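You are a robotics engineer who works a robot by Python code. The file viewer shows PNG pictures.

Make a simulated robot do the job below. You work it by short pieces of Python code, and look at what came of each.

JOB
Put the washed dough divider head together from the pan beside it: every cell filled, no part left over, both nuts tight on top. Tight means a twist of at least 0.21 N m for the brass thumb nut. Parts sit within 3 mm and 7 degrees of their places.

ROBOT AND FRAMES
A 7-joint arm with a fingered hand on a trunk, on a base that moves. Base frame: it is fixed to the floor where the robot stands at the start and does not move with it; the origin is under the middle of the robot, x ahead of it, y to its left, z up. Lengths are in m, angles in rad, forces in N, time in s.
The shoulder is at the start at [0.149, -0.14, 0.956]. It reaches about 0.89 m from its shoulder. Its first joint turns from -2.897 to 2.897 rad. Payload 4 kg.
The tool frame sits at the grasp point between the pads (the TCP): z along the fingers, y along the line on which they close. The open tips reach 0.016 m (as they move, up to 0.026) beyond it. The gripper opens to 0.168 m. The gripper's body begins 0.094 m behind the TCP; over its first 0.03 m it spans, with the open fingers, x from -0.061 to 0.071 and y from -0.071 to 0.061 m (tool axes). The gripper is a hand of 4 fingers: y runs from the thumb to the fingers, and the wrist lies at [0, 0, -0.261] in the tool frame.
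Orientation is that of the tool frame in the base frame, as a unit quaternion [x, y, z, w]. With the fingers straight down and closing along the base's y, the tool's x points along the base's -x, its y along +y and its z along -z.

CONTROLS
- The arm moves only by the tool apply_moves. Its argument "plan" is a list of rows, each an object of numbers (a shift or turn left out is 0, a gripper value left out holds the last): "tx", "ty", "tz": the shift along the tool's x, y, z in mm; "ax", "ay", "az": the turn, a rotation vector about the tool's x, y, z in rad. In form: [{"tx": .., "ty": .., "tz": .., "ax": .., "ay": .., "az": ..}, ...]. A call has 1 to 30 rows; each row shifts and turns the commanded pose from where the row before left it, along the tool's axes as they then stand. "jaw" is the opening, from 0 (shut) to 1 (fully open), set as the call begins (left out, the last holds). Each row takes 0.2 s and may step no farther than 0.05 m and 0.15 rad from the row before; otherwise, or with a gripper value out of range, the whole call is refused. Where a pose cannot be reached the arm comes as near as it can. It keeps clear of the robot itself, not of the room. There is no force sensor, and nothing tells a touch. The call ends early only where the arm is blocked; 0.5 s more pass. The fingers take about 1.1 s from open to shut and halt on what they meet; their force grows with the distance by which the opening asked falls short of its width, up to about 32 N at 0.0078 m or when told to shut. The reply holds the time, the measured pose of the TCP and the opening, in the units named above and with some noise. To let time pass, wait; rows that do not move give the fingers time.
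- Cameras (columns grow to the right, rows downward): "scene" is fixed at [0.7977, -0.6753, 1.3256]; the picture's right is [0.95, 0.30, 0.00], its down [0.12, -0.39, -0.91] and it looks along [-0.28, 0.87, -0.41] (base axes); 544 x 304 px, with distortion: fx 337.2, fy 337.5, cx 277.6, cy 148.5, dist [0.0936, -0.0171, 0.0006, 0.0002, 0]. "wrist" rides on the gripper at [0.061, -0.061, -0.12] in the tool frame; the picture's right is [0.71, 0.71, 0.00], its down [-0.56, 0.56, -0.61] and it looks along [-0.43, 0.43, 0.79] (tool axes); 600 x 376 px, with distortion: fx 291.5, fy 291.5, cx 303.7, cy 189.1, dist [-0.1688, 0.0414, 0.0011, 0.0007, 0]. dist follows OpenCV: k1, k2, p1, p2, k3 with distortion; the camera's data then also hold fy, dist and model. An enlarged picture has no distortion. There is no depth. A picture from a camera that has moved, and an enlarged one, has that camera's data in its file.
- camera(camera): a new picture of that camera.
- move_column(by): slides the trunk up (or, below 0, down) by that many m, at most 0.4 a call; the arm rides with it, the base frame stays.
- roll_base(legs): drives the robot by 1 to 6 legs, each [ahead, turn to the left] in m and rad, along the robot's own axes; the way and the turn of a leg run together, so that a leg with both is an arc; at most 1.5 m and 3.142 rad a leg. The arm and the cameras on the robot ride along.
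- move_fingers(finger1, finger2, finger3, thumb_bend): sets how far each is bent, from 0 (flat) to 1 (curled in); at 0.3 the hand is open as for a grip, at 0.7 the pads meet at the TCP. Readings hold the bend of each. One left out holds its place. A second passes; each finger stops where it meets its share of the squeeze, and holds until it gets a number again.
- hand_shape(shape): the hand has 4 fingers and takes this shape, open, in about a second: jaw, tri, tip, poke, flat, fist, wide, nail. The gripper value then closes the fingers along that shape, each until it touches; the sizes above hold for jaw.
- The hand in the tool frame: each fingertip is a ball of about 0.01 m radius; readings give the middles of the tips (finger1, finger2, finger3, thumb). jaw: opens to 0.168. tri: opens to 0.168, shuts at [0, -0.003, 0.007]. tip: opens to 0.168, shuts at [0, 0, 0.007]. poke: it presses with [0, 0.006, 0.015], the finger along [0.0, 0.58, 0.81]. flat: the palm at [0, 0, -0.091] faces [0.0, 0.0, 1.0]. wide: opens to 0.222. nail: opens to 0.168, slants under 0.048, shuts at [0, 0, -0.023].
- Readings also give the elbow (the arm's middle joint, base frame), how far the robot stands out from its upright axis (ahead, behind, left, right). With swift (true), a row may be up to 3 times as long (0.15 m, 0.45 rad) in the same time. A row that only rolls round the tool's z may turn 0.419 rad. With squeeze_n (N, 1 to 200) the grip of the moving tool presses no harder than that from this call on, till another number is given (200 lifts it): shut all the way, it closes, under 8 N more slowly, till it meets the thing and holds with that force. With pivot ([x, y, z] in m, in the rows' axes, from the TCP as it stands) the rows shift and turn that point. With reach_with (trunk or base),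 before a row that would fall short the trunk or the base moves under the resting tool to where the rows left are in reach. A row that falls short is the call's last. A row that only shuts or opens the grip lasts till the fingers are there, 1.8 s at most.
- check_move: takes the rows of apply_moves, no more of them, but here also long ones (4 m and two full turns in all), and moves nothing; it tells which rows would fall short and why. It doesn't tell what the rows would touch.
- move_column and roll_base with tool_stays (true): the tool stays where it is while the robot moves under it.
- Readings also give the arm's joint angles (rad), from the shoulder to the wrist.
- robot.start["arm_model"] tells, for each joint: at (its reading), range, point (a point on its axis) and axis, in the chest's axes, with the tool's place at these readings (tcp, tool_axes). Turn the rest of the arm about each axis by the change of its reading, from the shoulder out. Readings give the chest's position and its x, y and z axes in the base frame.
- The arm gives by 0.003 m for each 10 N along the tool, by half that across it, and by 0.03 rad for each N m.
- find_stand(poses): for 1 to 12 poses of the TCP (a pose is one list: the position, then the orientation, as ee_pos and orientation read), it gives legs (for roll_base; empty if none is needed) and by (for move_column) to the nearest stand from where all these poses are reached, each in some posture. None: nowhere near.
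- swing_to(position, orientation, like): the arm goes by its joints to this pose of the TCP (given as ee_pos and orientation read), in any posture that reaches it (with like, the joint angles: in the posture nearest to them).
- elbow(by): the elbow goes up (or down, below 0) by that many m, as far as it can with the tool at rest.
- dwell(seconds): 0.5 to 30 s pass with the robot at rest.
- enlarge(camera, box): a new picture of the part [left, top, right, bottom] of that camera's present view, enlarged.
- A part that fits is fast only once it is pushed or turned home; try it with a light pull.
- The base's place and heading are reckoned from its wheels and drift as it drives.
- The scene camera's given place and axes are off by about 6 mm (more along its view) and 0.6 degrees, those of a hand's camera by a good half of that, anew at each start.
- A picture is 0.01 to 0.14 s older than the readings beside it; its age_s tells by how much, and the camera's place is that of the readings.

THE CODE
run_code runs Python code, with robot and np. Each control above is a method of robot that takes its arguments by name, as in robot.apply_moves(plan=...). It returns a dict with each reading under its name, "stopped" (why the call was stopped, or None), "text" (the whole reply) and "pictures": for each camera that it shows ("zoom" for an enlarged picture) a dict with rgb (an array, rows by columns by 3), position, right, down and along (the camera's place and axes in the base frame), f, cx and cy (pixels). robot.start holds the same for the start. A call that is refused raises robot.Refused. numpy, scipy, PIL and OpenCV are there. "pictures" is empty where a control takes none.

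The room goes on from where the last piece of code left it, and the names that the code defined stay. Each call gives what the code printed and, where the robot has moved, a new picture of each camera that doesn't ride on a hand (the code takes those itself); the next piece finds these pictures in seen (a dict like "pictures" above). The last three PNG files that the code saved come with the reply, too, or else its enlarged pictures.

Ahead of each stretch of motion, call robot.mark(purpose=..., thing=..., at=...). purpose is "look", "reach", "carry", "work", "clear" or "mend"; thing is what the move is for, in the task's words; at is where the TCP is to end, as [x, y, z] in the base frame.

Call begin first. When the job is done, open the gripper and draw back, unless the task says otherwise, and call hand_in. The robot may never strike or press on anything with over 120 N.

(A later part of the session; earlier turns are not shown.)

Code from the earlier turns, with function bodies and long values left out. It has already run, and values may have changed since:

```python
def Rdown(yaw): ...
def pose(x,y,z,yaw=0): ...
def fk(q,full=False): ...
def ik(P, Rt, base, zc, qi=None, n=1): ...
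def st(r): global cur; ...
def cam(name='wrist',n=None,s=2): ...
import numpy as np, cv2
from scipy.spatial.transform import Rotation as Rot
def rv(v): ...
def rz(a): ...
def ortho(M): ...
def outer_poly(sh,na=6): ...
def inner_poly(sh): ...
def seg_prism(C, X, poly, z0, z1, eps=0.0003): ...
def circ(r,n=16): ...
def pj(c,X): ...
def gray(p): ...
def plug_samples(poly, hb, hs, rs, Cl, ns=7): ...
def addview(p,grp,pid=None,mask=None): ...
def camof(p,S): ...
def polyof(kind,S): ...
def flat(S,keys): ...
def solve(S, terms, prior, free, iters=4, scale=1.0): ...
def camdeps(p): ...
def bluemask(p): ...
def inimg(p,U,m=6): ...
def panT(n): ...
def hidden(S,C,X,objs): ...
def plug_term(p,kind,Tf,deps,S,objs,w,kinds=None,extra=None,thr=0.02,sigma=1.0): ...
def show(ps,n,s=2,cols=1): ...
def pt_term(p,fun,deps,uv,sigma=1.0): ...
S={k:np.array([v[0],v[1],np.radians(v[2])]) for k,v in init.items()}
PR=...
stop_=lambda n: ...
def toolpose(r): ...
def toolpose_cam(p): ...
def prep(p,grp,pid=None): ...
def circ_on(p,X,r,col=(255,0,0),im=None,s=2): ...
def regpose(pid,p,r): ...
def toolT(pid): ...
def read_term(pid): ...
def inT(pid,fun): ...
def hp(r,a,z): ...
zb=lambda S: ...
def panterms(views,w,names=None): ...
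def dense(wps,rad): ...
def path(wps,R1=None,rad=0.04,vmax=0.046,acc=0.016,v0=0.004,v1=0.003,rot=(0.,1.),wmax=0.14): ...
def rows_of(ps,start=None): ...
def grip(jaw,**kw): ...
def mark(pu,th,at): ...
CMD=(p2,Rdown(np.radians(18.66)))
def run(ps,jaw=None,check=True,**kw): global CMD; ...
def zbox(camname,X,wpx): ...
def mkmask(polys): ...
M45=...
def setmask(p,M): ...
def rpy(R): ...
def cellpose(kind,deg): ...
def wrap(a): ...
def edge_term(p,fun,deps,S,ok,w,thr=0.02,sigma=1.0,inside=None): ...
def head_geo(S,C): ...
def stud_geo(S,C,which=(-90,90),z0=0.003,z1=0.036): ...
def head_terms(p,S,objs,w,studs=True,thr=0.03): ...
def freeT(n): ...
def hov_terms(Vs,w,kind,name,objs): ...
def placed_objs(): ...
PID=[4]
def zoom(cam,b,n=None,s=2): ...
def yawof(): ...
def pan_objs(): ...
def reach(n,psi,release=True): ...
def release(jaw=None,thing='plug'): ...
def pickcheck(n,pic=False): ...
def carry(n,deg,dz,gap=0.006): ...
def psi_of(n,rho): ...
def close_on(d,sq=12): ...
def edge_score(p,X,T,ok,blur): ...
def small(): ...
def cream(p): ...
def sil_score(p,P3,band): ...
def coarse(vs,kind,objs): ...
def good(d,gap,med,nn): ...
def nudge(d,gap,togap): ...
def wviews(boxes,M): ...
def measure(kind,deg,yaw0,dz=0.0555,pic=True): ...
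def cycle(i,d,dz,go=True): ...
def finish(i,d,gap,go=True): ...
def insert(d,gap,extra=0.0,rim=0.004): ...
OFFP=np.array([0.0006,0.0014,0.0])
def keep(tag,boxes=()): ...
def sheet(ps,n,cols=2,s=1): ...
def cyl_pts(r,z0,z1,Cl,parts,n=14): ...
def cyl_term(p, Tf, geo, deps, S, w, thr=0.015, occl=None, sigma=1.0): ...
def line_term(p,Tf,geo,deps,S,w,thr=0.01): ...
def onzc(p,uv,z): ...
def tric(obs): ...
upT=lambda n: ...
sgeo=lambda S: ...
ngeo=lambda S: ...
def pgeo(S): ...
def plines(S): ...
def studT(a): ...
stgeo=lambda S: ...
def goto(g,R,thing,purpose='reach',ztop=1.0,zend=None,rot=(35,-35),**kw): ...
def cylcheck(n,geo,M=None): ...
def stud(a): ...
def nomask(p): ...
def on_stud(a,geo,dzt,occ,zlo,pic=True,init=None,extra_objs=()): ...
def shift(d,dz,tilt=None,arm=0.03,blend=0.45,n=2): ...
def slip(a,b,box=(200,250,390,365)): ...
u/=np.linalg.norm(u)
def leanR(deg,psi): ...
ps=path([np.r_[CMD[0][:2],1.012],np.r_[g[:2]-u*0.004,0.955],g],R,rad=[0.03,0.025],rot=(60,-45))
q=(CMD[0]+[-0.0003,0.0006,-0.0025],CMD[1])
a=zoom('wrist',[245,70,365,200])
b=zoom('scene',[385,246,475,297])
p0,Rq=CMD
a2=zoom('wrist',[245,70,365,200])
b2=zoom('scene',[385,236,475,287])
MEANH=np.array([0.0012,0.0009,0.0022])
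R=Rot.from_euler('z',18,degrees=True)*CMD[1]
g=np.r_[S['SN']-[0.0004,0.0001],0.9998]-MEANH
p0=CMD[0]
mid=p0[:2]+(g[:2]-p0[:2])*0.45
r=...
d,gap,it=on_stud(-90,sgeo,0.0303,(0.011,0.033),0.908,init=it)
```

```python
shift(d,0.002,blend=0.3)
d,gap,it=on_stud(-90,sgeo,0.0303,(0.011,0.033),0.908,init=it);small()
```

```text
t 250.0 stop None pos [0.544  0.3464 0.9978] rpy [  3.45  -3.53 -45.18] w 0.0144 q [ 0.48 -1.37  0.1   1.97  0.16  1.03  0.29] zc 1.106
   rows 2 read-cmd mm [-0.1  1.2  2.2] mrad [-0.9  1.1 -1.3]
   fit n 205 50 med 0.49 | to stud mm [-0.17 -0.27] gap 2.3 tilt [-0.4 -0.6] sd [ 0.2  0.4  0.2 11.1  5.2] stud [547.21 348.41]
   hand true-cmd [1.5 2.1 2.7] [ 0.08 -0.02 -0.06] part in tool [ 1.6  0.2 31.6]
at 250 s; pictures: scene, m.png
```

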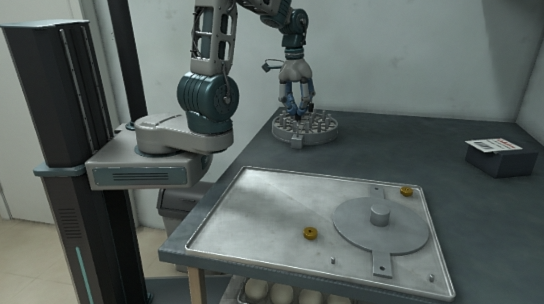

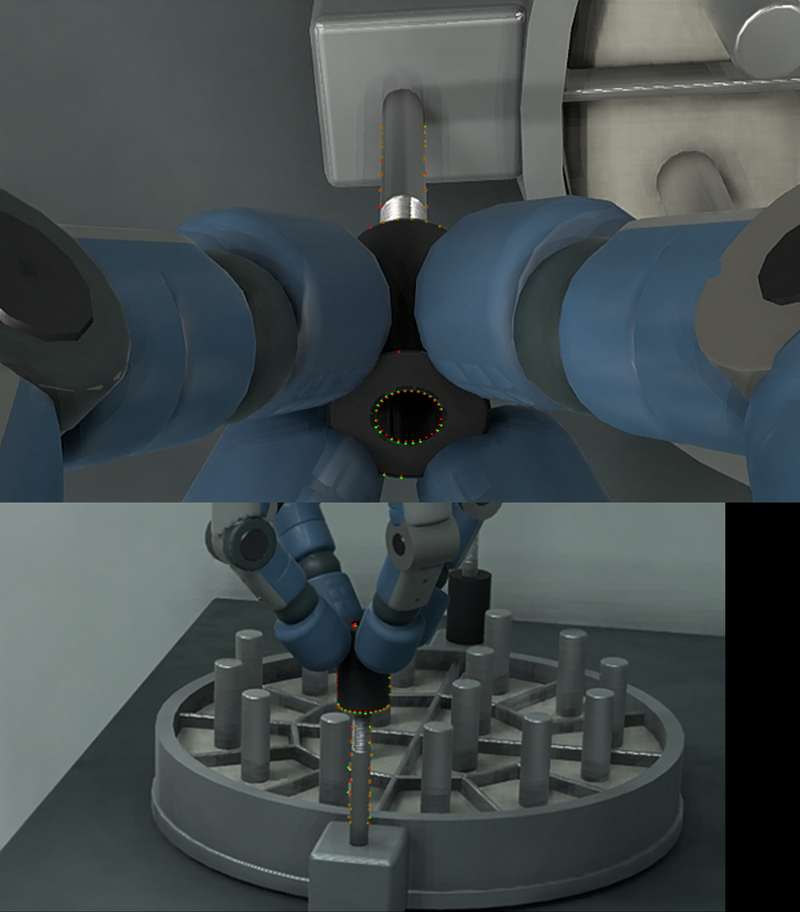

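```python
a=zoom('wrist',[245,70,365,200]);p0,Rq=CMD;q=p0+[-0.0002,-0.0001,0]
r=run([(q-[0,0,z],Rq) for z in (0.002,0.006,0.012)],check=False)
b=zoom('wrist',[245,70,365,200]);ok=slip(a,b)
if ok:
    rest=gap+S['hz'][3]-S['hz'][2]-0.012-0.0005;p0=CMD[0]
    r=run([(p0-[0,0,z],Rq) for z in (0.009,0.022,0.034,0.043,rest)],check=False)
b2=zoom('wrist',[245,70,365,200]);F=zoom('scene',[262,94,352,145]);sheet([b,b2,F],'k',2,1)
```

```text
t 251.2 stop None pos [0.5435 0.3463 0.9855] rpy [  3.45  -3.53 -45.18] w 0.0144 q [ 0.48 -1.37  0.12  1.99  0.15  1.    0.3 ] zc 1.106
   rows 3 read-cmd mm [-0.4  1.2  1.9] mrad [-0.9  1.1 -1.3]
   slip check: shift px 0 0 score 1.0
t 252.7 stop None pos [0.5449 0.3449 0.9382] rpy [  3.56  -3.48 -45.18] w 0.0144 q [ 0.55 -1.44  0.24  2.02  0.13  0.85  0.33] zc 1.105
   rows 5 read-cmd mm [ 1.  -0.2  3. ] mrad [ 0.9  0.3 -1.2]
at 253 s; pictures: scene, k.png
```

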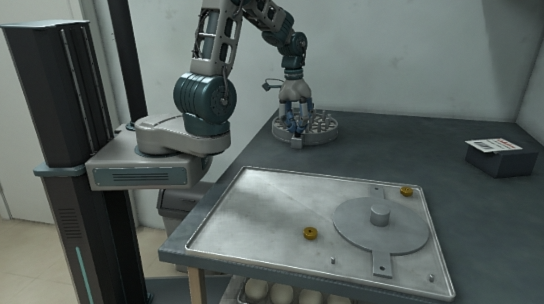

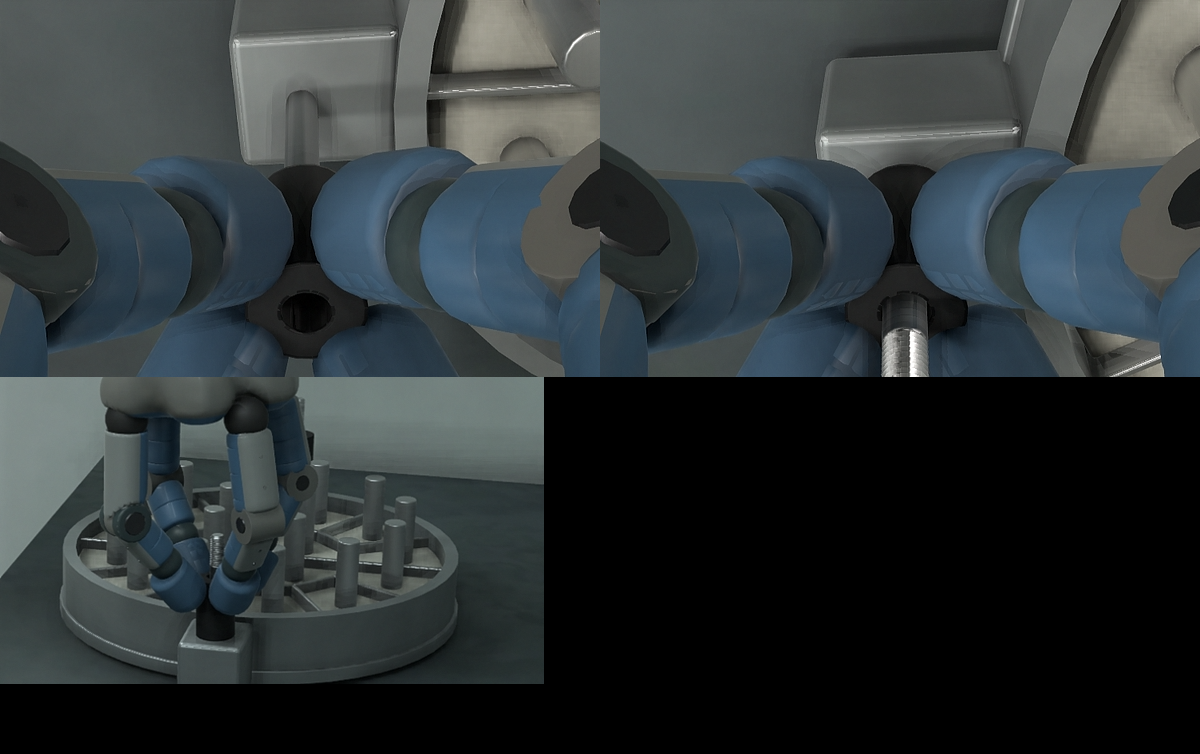

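```python
release(0.062/0.168,'sleeve')
psi=S['plate'][2]-np.radians(135)
g=np.r_[S['plate'][:2],0.8985]-OFFP
ps=path([np.r_[CMD[0][:2],1.01],np.r_[g[:2],0.97],g],Rdown(psi),rad=[0.03,0.035],rot=(55,-45))
mark('reach','plate',g);r=run(ps)
V,pid=wviews(([215,60,395,210],[0,90,170,230],[430,90,600,230],[120,0,480,130]),M45);key='pose%d'%pid
for v in V: v['dbg']=[]
V[0]=nomask(V[0])
pr={**PR,key:(np.zeros(6),[.0012,.0012,.0007]+[.002]*3)}
for w in (12,8,5,3):
    t=[]
    for v in V:
        v['dbg'].clear();t+=[cyl_term(v,panT('plate'),pgeo,[],S,w),line_term(v,panT('plate'),plines,[],S,w)]
    r_,sd=solve(S,[q for q in t if q]+[read_term(pid)],pr,[key],iters=2,scale=w/3)
R,p=toolT(pid)(S);d=S['plate'][:2]-(p+R@[0,0,.007])[:2];print('knob-tips',d*1000,p,(p-CMD[0])*1000,rpy(R)-rpy(CMD[1]),np.median(np.abs(r_)))
sheet(V,'k',2,1)
```

```text
t 253.9 stop None pos [0.5427 0.3459 0.9377] rpy [  3.5   -3.63 -45.18] w 0.0616 q [ 0.55 -1.44  0.24  2.02  0.13  0.85  0.33] zc 1.105
   tips [[39.9, -0.1, 7.3], [0.3, 41.2, 6.3], [-39.9, 0.2, 6.6], [0.0, -39.7, 6.7]]
t 257.6 stop None pos [ 0.8255 -0.017   0.8995] rpy [  0.     0.   -41.33] w 0.0616 q [ 0.96 -0.66  0.71  1.42 -0.    1.01 -0.82] zc 1.107
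   rows 16 read-cmd mm [1.7 1.1 1. ] mrad [ 0.  -0.  -3.7]
knob-tips [-1.23084348  0.34209861] [ 0.8256066  -0.01710952  0.90120394] [1.82004682 1.0181417  2.70393844] [ 0.30273155  0.14857412 -0.21856402] 0.45079587314928915
at 258 s; pictures: scene, k.png
```

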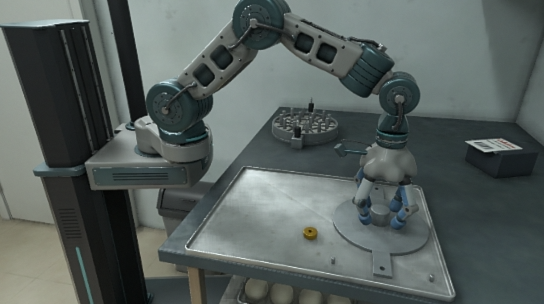

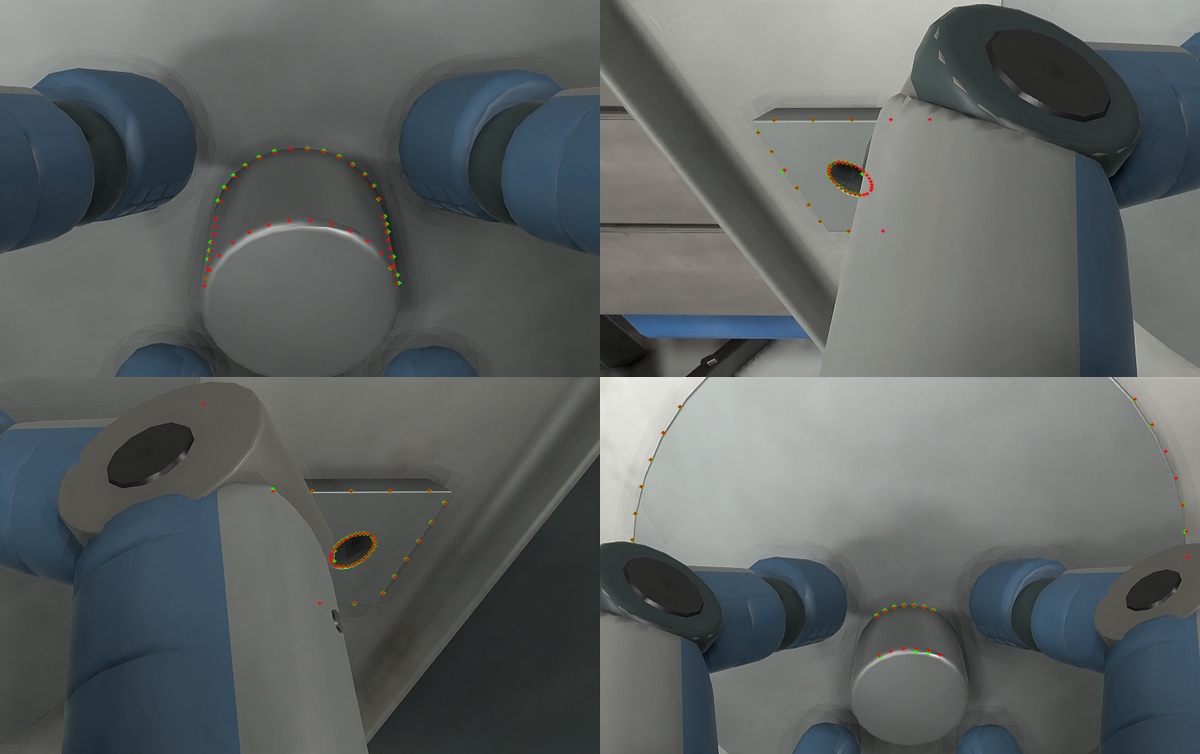

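```python
q=(CMD[0]+[-0.001,0.0002,-0.001],CMD[1])
r=run([q]*6,jaw=0,squeeze_n=200,check=False);print((np.array(r['fingertips'])*1000).round(1).tolist())
a=cam('wrist')
p0,Rq=CMD;mark('carry','plate',np.r_[S['head'][:2],0.969])
r=run([(p0+[0,0,z],Rq) for z in (0.004,0.012,0.024,0.036)]);print((np.array(r['fingertips'])*1000).round(1).tolist())
b=cam('wrist');F=zoom('scene',[315,165,455,285]);sheet([a,b,F],'k',2,1)
```

```text
t 259.3 stop None pos [ 0.824  -0.0165  0.8987] rpy [ 1.100e-01  4.000e-02 -4.133e+01] w 0.0345 q [ 0.96 -0.66  0.71  1.42 -0.    1.01 -0.82] zc 1.107
   rows 6 read-cmd mm [1.2 1.4 1.2] mrad [ 1.9 -0.7 -3.7]
[[26.1, -0.3, 7.3], [-0.5, 26.2, 6.0], [-26.1, -0.4, 5.6], [0.0, -25.8, 6.5]]
t 260.7 stop None pos [ 0.8245 -0.0181  0.9347] rpy [-4.000e-02  1.100e-01 -4.133e+01] w 0.0347 q [ 0.98 -0.68  0.65  1.38 -0.    1.11 -0.81] zc 1.105
   rows 4 read-cmd mm [ 1.7 -0.2  1.2] mrad [ 0.7  1.9 -3.7]
[[25.0, 0.0, 6.3], [-0.5, 26.2, 6.0], [-26.1, -0.4, 5.6], [-0.5, -25.1, 5.6]]
at 261 s; pictures: scene, k.png
```

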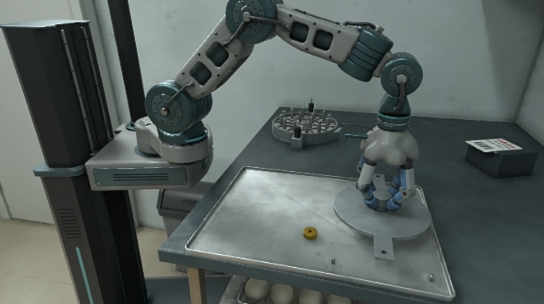

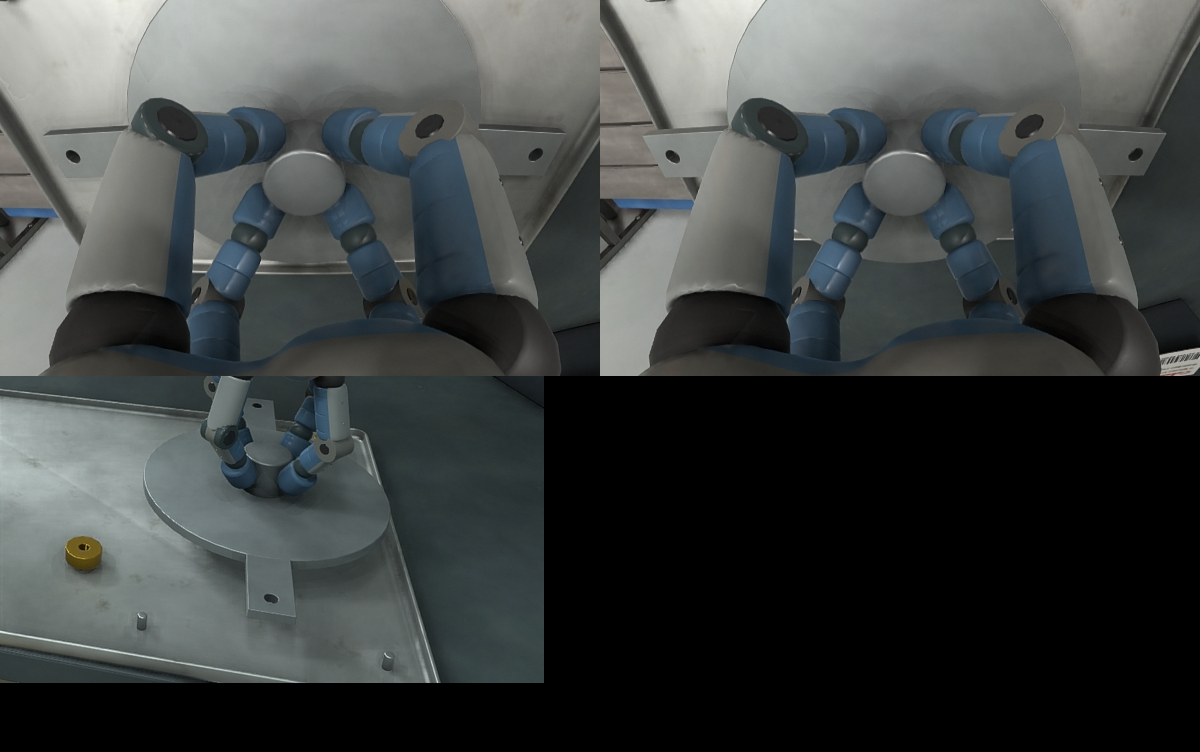

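```python
cen=(S['SF']+S['SN'])/2;ang=np.arctan2(*(S['SF']-S['SN'])[::-1]);print(cen,np.degrees(ang),np.linalg.norm(S['SF']-S['SN'])/2)
p0=CMD[0];g=np.r_[cen-[0.0012,0.0009],0.9645+0.008+0.0275-0.001]
R=Rdown(yawof()+wrap(ang-S['plate'][2]))
r=run(path([np.r_[p0[:2]+(cen-p0[:2])*0.12,1.018],np.r_[g[:2],1.018],g],R,rad=[0.05,0.018],v0=0.01,vmax=0.04,acc=0.012,rot=(30,-30)))
w=cam('wrist','w');F=zoom('scene',[255,80,365,150],'a')
```

```text
[0.53933541 0.49279345] 93.12172444610925 0.14459800758962107
t 265.2 stop None pos [0.5383 0.4938 1.0021] rpy [-4.000e-02  1.100e-01 -4.184e+01] w 0.0347 q [ 0.23 -1.14  0.48  1.43 -0.    1.23  0.4 ] zc 1.107
   rows 19 read-cmd mm [0.2 1.9 3.1] mrad [0.7 1.9 0.7]
at 265 s; pictures: scene, w.png, a.png
```

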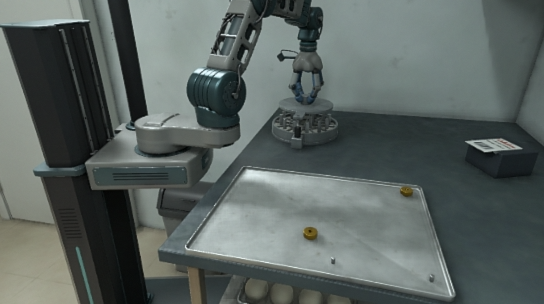

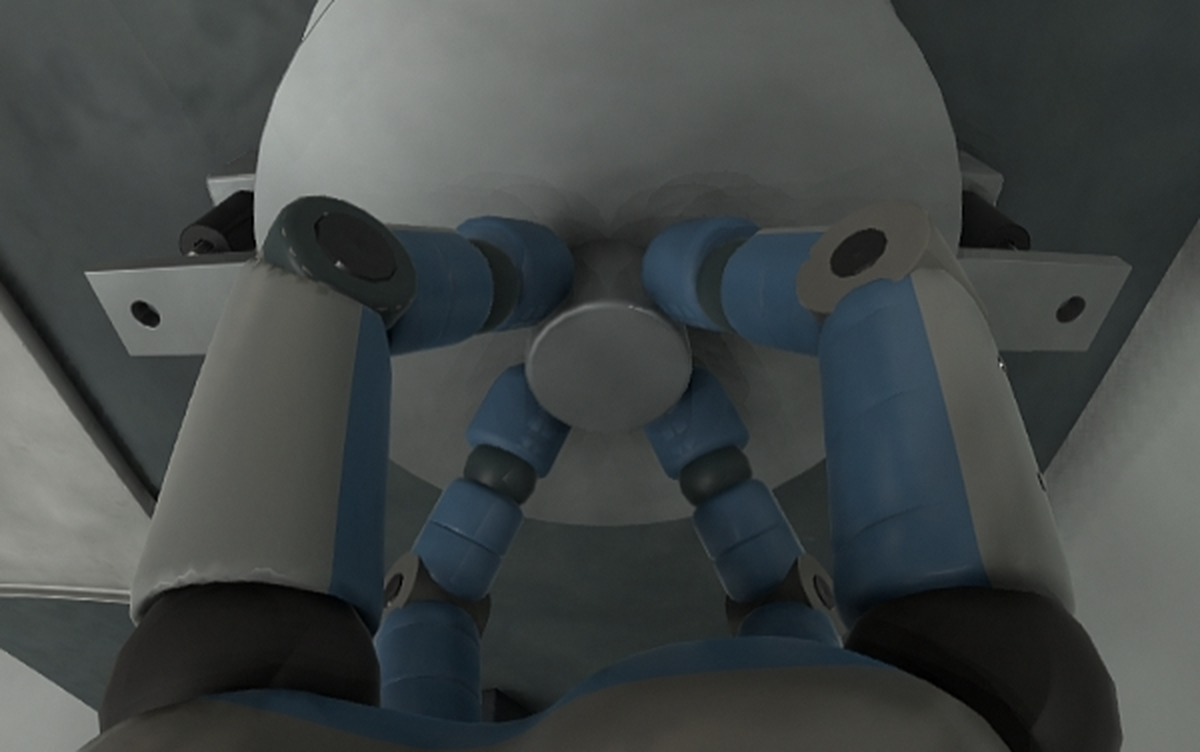

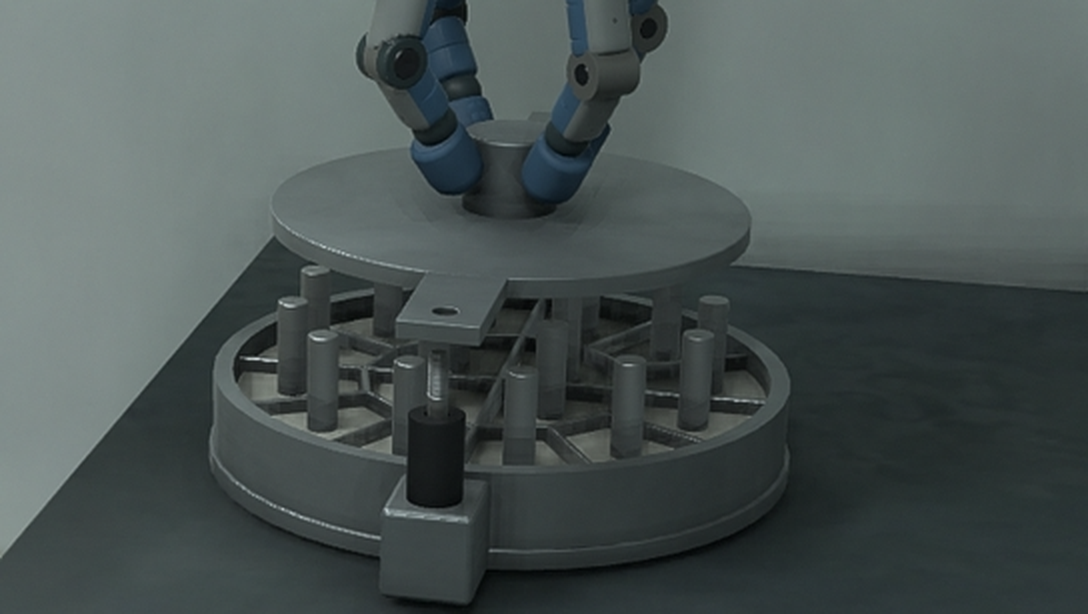

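```python
MP=mkmask([[(60,752),(125,600),(250,258),(290,205),(340,190),(400,222),(470,212),(540,220),(580,260),(560,310),(530,360),(570,430),(500,640),(720,640),(650,430),(690,360),(640,280),(660,230),(750,212),(850,222),(900,195),(935,215),(992,310),(1080,600),(1130,752)],[(60,752),(200,680),(560,690),(620,635),(800,625),(1100,690),(1130,752)]])
S['slF']=S['SF'].copy();S['slN']=S['SN'].copy();PR['slF']=(S['SF'].copy(),[.0003]*2);PR['slN']=(S['SN'].copy(),[.0003]*2)
def plate_occl(c,X):
    Rh,th=freeT('P')(S);Cl=(c[1]-th)@Rh;Xl=(X-th)@Rh;R,t,hs,rh,hw,L,rk,hk=S['pd']
    return seg_prism(Cl,Xl,circ(R+.001,48),0,t)|seg_prism(Cl,Xl,np.array([[-L,-hw],[L,-hw],[L,hw],[-L,hw]])*1.02,0,t)|seg_prism(Cl,Xl,circ(rk),t,hk)
def self_occl(c,X):
    Rh,th=freeT('P')(S);Cl=(c[1]-th)@Rh;Xl=(X-th)@Rh;R,t,hs,rh,hw,L,rk,hk=S['pd']
    return seg_prism(Cl,Xl,circ(rk),t,hk)|((np.abs(Xl[:,1])<hw+.001)&(np.abs(np.hypot(Xl[:,0],Xl[:,1])-R)<.001))
def plines2(S):
    R,t,hs,rh,hw,L,rk,hk=S['pd'];return plines(S)+[([-L,-hw,0],[-L,hw,0])]
def on_plate(init=None):
    V,pid=wviews(([30,70,150,190],[460,70,580,190],[110,0,500,130],[170,200,440,280]),MP);key='pose%d'%pid
    R,p=toolT(pid)(S);F=prep(zoom('scene',[262,92,352,143]),'scene')
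    pr={**PR,key:(np.zeros(6),[.001]*3+[.003]*3)}
    S['P']=np.r_[p+R@(np.array([0,0,0.0285]) if init is None else init),0,0,np.radians(rpy(R)[2]+135.2)];pr['P']=(S['P'].copy(),[.003,.003,.003,.02,.02,.02])
    for w in (14,9,6,4,3):
        t=[];tp=[]
        for v in V+[F]:
            v['dbg']=[];ww=w if v in V[:0] or any(v is x for x in V[:2]) else max(2.5,w*.45)
            tp+=[cyl_term(v,freeT('P'),(lambda S:pgeo(S)) if v is F else (lambda S:[(S['pd'][0],0,S['pd'][1],'fn',0,0,30)]+pgeo(S)[1:3]),['P'],S,ww,occl=self_occl,thr=0.012),line_term(v,freeT('P'),plines2 if v is F else plines,['P'],S,ww)]
            for n in ('slF','slN'):
                t.append(cyl_term(v,lambda S,n=n:(np.eye(3),np.r_[S[n],S['hz'][2]]),lambda S:[(S['sd'][0],0,S['sd'][2],'sfnb')],[n],S,ww,occl=plate_occl,thr=0.03))
        t=[x for x in t if x];tp=[x for x in tp if x]
        r_,sd=solve(S,t+tp+[read_term(pid)],pr,[key,'P','slF','slN'],iters=2,scale=max(1,w/4))
    Rh,th=freeT('P')(S);R,p=toolT(pid)(S);hs=S['pd'][2]
    hF=th+Rh@[hs,0,0];hN=th+Rh@[-hs,0,0];dF=S['SF']-hF[:2];dN=S['SN']-hN[:2]
    print('   n',len(r_),'med',np.median(np.abs(r_)).round(2),'far',(dF*1000).round(2),'near',(dN*1000).round(2),'gaps',round((hF[2]-S['hz'][3])*1000,1),round((hN[2]-S['hz'][3])*1000,1),'tilt',np.degrees(S['P'][3:5]).round(2),'sd',(sd['P']*1000).round(2))
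    print('   hand true-cmd',((p-CMD[0])*1000).round(1),(rpy(R)-rpy(CMD[1])).round(2),'in tool',(R.T@(th-p)*1000).round(1),'sleeves',((S['slF']-S['SF'])*1000).round(2),((S['slN']-S['SN'])*1000).round(2))
    sheet([V[0],V[1],V[2],F],'m',2,1)
    return (dF+dN)/2,wrap(ang-S['P'][5]),th[2]-S['hz'][3],R.T@(th-p)
d,da,gap,it=on_plate();print(d,np.degrees(da),gap)
```

```text
n 349 med 0.34 far [ 0.   -2.11] near [-1.12 -1.94] gaps 7.0 8.4 tilt [-0.29  0.25] sd [0.12 0.19 0.11 0.76 1.25 0.85]
   hand true-cmd [1.4 3.2 1.3] [ 0.11  0.06 -0.02] in tool [-0.5  0.  28.1] sleeves [-0.12  0.76] [-0.11 -0.22]
[-0.0005587  -0.00202462] -0.21949902277856287 0.007724402843072076
at 265 s; pictures: m.png
```

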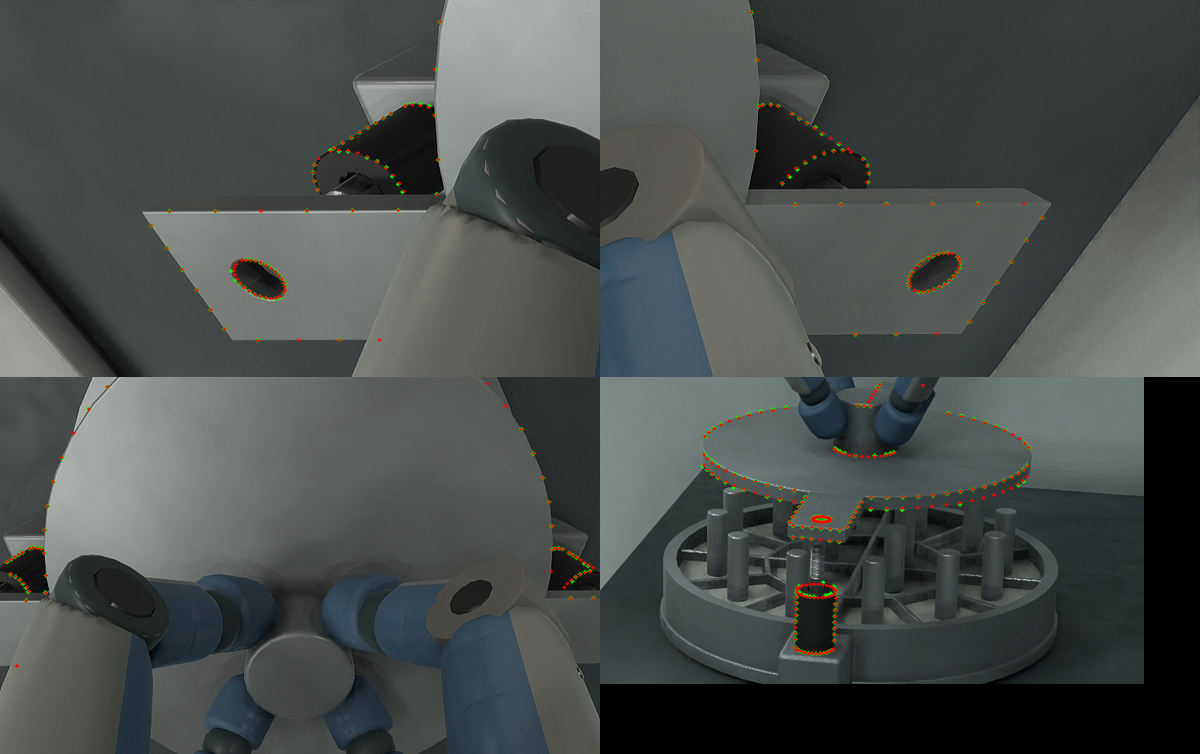

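```python
def shift2(d,da,dz,blend=0.25):
    p0,R0c=CMD;R,p=toolT(PID[0])(S);d=np.array(d)+blend*((p-p0)-MEANH)[:2];Rn=Rot.from_rotvec([0,0,da])*R0c
    return run([(p0+np.r_[d,0]*f-[0,0,dz*g_],Rn) for f,g_ in ((.8,.5),(1,1))],check=False)
shift2(d,da,0.005)
d,da,gap,it=on_plate(it);print(d,np.degrees(da),gap)
```

```text
t 266.1 stop None pos [0.538  0.4916 0.9969] rpy [  0.07   0.15 -41.84] w 0.0347 q [ 0.24 -1.15  0.48  1.45 -0.    1.22  0.4 ] zc 1.107
   rows 2 read-cmd mm [0.4 1.2 2.9] mrad [2.6 1.1 4.6]
   n 323 med 0.31 far [0.53 0.48] near [-0.65  0.65] gaps 2.7 3.8 tilt [-0.24  0.23] sd [0.11 0.19 0.11 0.73 1.26 0.82]
   hand true-cmd [1.4 2.  1.8] [0.16 0.08 0.21] in tool [-0.5  0.  28.1] sleeves [-0.1   0.57] [-0.14 -0.14]
[-5.91013505e-05  5.62382572e-04] -0.23233661789904067 0.0032343126293844504
at 266 s; pictures: scene, m.png
```

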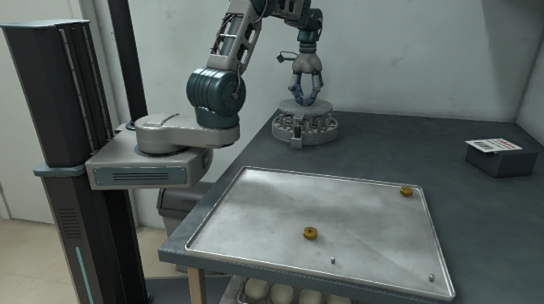

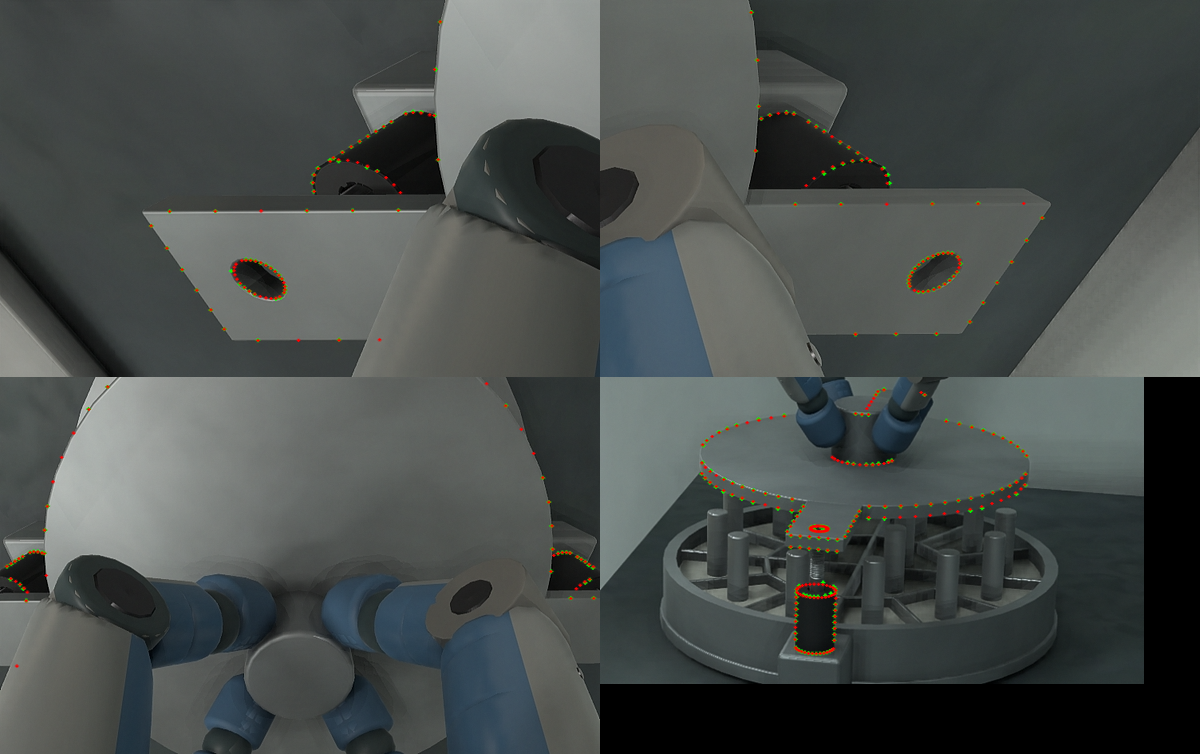

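```python
p0,R0c=CMD;Rq=Rot.from_rotvec([0,0,np.radians(-0.17)])*R0c;q=p0+[0,0.0006,0]
r=run([(q-[0,0,z],Rq) for z in (0.001,0.003,0.006,0.010)],check=False)
d,da,gap,it=on_plate(it);print(d,np.degrees(da),gap)
```

```text
t 267.5 stop None pos [0.54   0.4916 0.987 ] rpy [-4.000e-02  1.100e-01 -4.231e+01] w 0.0347 q [ 0.24 -1.15  0.49  1.46 -0.    1.19  0.41] zc 1.107
   rows 4 read-cmd mm [2.4 0.6 3. ] mrad [ 0.7  1.9 -0.7]
   n 331 med 0.33 far [-0.82  0.43] near [-0.28  0.7 ] gaps -6.8 -5.5 tilt [-0.27  0.42] sd [0.11 0.19 0.11 0.74 1.24 0.81]
   hand true-cmd [2.  1.5 2.5] [ 0.03  0.13 -0.07] in tool [-0.5 -0.  28.1] sleeves [0.   0.28] [-0.27  0.1 ]
[-0.00054896  0.00056878] 0.11153954063953657 -0.0061381846995697265
at 267 s; pictures: scene, m.png
```

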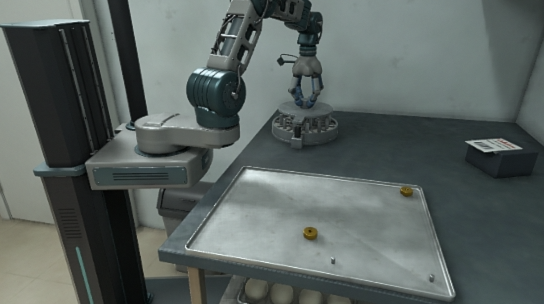

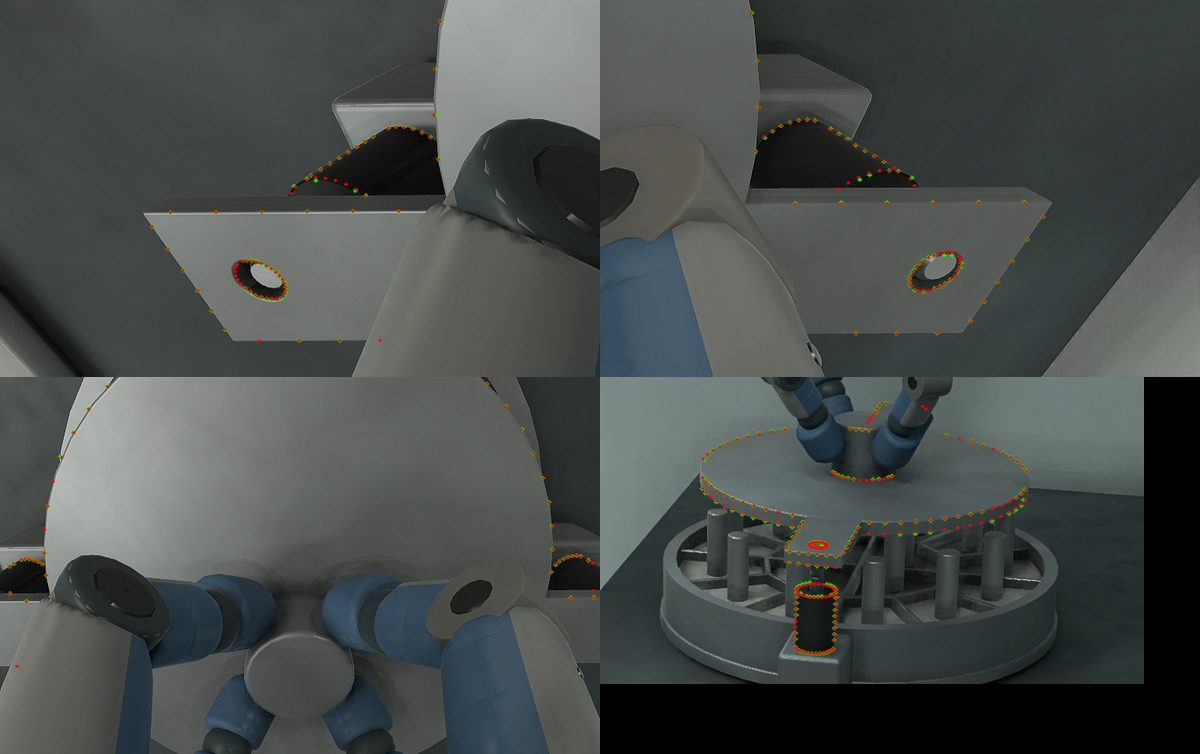

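```python
p0,Rq=CMD;q=p0+[-0.0005,0.0005,0]
r=run([(q-[0,0,z],Rq) for z in (0.004,0.010,0.016,0.0195)],check=False)
d,da,gap,it=on_plate(it);print(d,np.degrees(da),gap,S['P'][2])
F=zoom('scene',[262,96,352,147],'a')
```

```text
t 268.8 stop None pos [0.5377 0.4922 0.9725] rpy [  0.39   0.27 -42.2 ] w 0.0343 q [ 0.25 -1.16  0.51  1.49 -0.01  1.14  0.41] zc 1.108
   rows 4 read-cmd mm [0.6 0.7 8. ] mrad [ 8.2 -1.   1.2]
   n 240 med 0.4 far [-0.07  0.25] near [-0.48  0.43] gaps -18.0 -23.1 tilt [0.99 0.35] sd [0.12 0.2  0.15 1.07 1.68 0.86]
   hand true-cmd [3.  0.8 7.2] [0.48 0.64 0.06] in tool [ 0.1 -0.5 27.7] sleeves [ 0.22 -0.08] [-0.03  0.11]
[-0.00027362  0.00034118] -0.08075360181203355 -0.02052788331674127 0.9439721166832588
at 269 s; pictures: scene, m.png, a.png
```

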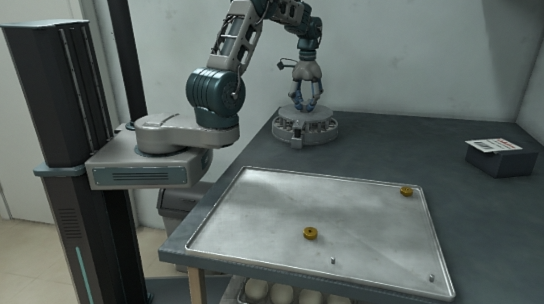

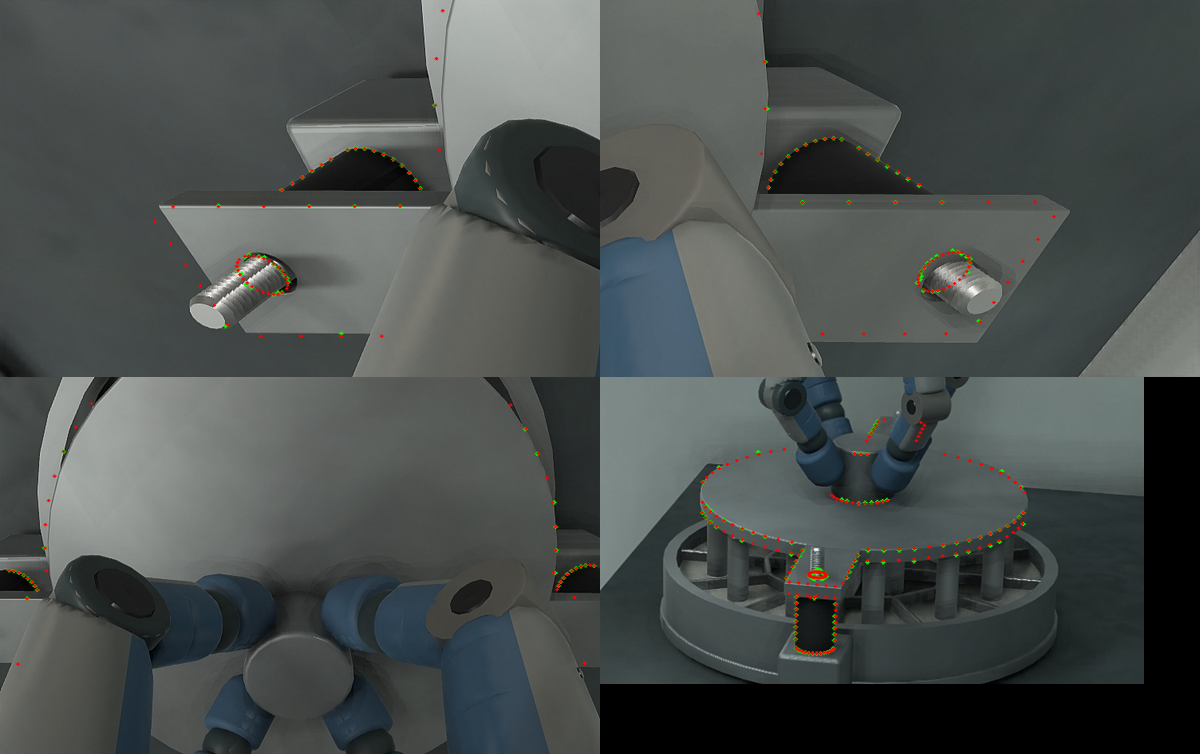

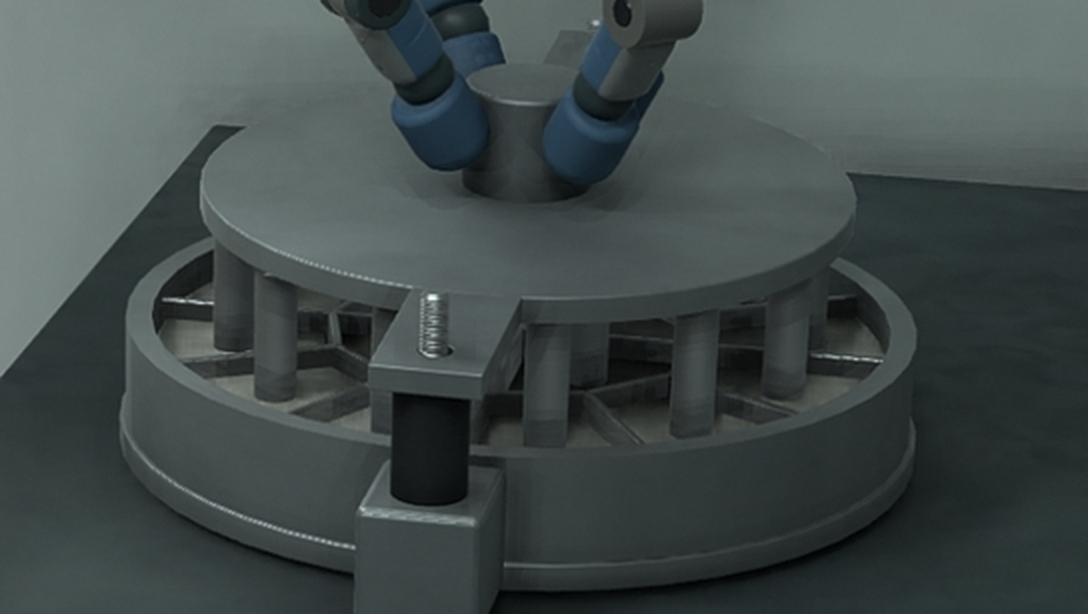

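```python
import types
def on_plate(init=None,tilt=(0,0)):
    V,pid=wviews(([30,70,150,190],[460,70,580,190],[110,0,500,130],[170,200,440,280]),MP);key='pose%d'%pid
    R,p=toolT(pid)(S);F=prep(zoom('scene',[262,92,352,143]),'scene')
    pr={**PR,key:(np.zeros(6),[.001]*3+[.003]*3)}
    S['P']=np.r_[p+R@(np.array([0,0,0.0285]) if init is None else init),tilt[0],tilt[1],np.radians(rpy(R)[2]+135.2)];pr['P']=(S['P'].copy(),[.003,.003,.003,.02,.02,.02])
    for w in (18,12,9,6,4,3):
        t=[];tp=[]
        for v in V+[F]:
            v['dbg']=[];ww=w if any(v is x for x in V[:2]) else max(2.5,w*.4)
            tp+=[cyl_term(v,freeT('P'),(lambda S:pgeo(S)[:1]+pgeo(S)[3:]) if v is F else (lambda S:[(S['pd'][0],0,S['pd'][1],'fn',0,0,30)]),['P'],S,ww,occl=self_occl,thr=0.012),line_term(v,freeT('P'),plines2 if v is F else plines,['P'],S,ww)]
            for n in ('slF','slN'):
                t.append(cyl_term(v,lambda S,n=n:(np.eye(3),np.r_[S[n],S['hz'][2]]),lambda S:[(S['sd'][0],0,S['sd'][2],'sfnb')],[n],S,min(ww,8),occl=plate_occl,thr=0.03))
            if w<7 and v is not F:
                for n in ('SF','SN'): t.append(cyl_term(v,lambda S,n=n:(np.eye(3),np.r_[S[n],0]),lambda S:[(S['hr'][4],0.957,0.9635,'s'),(0.003,0,S['hz'][3],'fn')],[],S,ww,thr=0.03))
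        t=[x for x in t if x];tp=[x for x in tp if x]
        r_,sd=solve(S,t+tp+[read_term(pid)],pr,[key,'P','slF','slN'],iters=2,scale=max(1,w/4))
    Rh,th=freeT('P')(S);R,p=toolT(pid)(S);hs=S['pd'][2]
    hF=th+Rh@[hs,0,0];hN=th+Rh@[-hs,0,0];dF=S['SF']-hF[:2];dN=S['SN']-hN[:2]
    print('   n',len(r_),'med',np.median(np.abs(r_)).round(2),'far',(dF*1000).round(2),'near',(dN*1000).round(2),'tab bottoms z',round(hF[2],4),round(hN[2],4),'tilt',np.degrees(S['P'][3:5]).round(2),'sd',(sd['P']*1000).round(2))
    print('   hand true-cmd',((p-CMD[0])*1000).round(1),(rpy(R)-rpy(CMD[1])).round(2),'in tool',(R.T@(th-p)*1000).round(1),'sleeves',((S['slF']-S['SF'])*1000).round(2),((S['slN']-S['SN'])*1000).round(2))
    sheet([V[0],V[1],V[2],F],'m',2,1)
    return (dF+dN)/2,wrap(ang-S['P'][5]),th[2]-S['hz'][3],R.T@(th-p)
d,da,gap,it=on_plate(np.array([0,0,.028]),(0.03,0.005))
a=zoom('wrist',[490,125,590,188],'a');b=zoom('wrist',[20,125,120,188],'b')
```

```text
n 302 med 0.23 far [-0.97 -0.86] near [-0.5  -0.69] tab bottoms z 0.948 0.9402 tilt [1.53 0.34] sd [0.06 0.1  0.06 0.63 1.45 0.55]
   hand true-cmd [2.6 1.4 7.5] [ 0.41  0.5  -0.04] in tool [-0.1  0.4 27.8] sleeves [0.13 0.36] [-0.21  0.11]
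at 269 s; pictures: m.png, a.png, b.png
```

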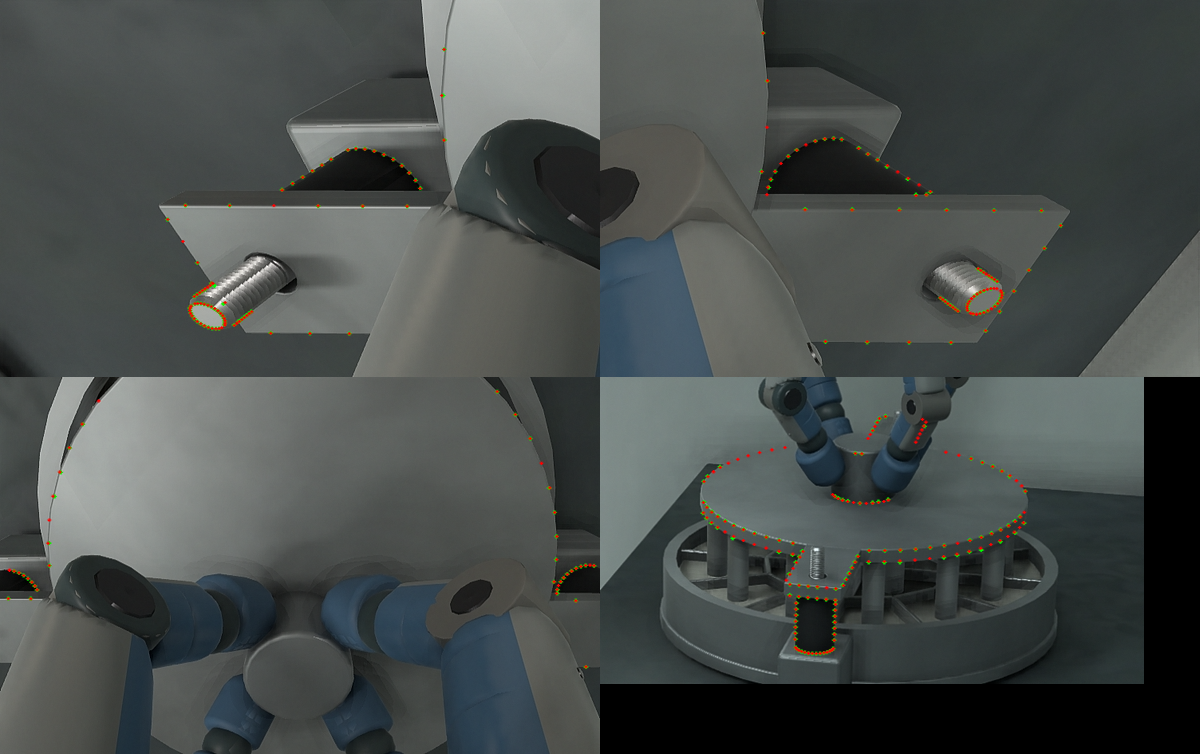

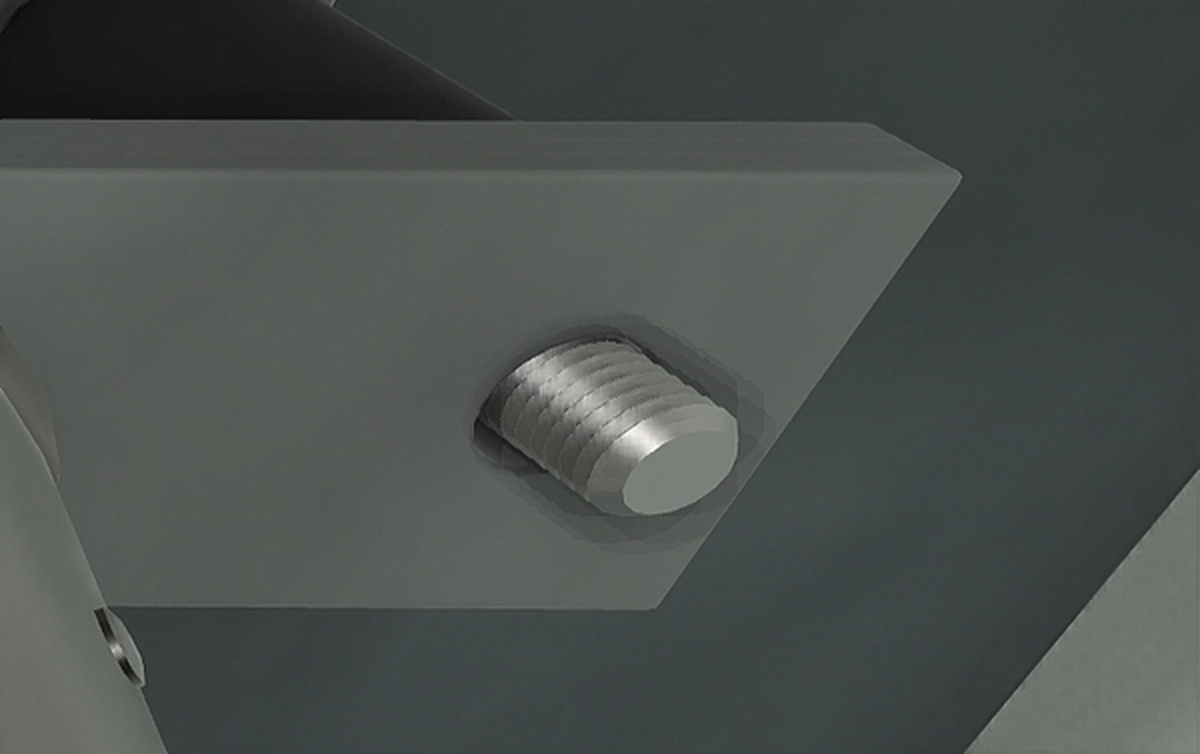

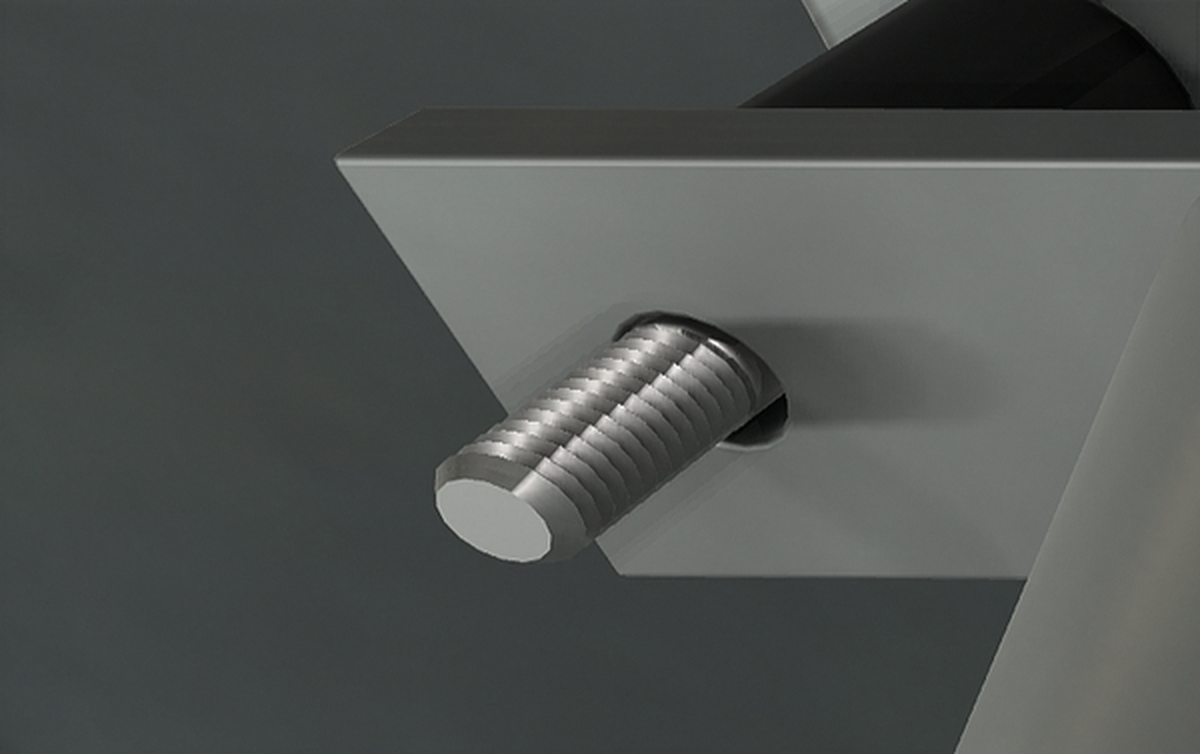

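```python
p0,R0c=CMD;mark('mend','plate',p0+[-0.0008,-0.0007,0])
Rq=Rot.from_rotvec([0,0,np.radians(0.08)])*R0c
r=run([(p0+[0,0,0.005],R0c),(p0+[-0.0008,-0.0007,0.0075],Rq)],check=False)
d,da,gap,it=on_plate(it,(0.02,0.005))
```

```text
t 269.8 stop None pos [0.536  0.4913 0.9749] rpy [  0.    0.  -42.2] w 0.0344 q [ 0.25 -1.16  0.5   1.49 -0.    1.15  0.41] zc 1.105
   rows 2 read-cmd mm [-0.3  0.5  2.9] mrad [ 0.  -0.  -0.2]
   n 314 med 0.24 far [0.78 0.49] near [0.6  0.72] tab bottoms z 0.9466 0.9448 tilt [0.36 0.04] sd [0.06 0.1  0.06 0.62 1.29 0.55]
   hand true-cmd [1.9 1.4 1.8] [ 0.13  0.21 -0.08] in tool [-0.5  0.2 28.1] sleeves [0.14 0.31] [-0.31  0.12]
at 270 s; pictures: scene, m.png
```

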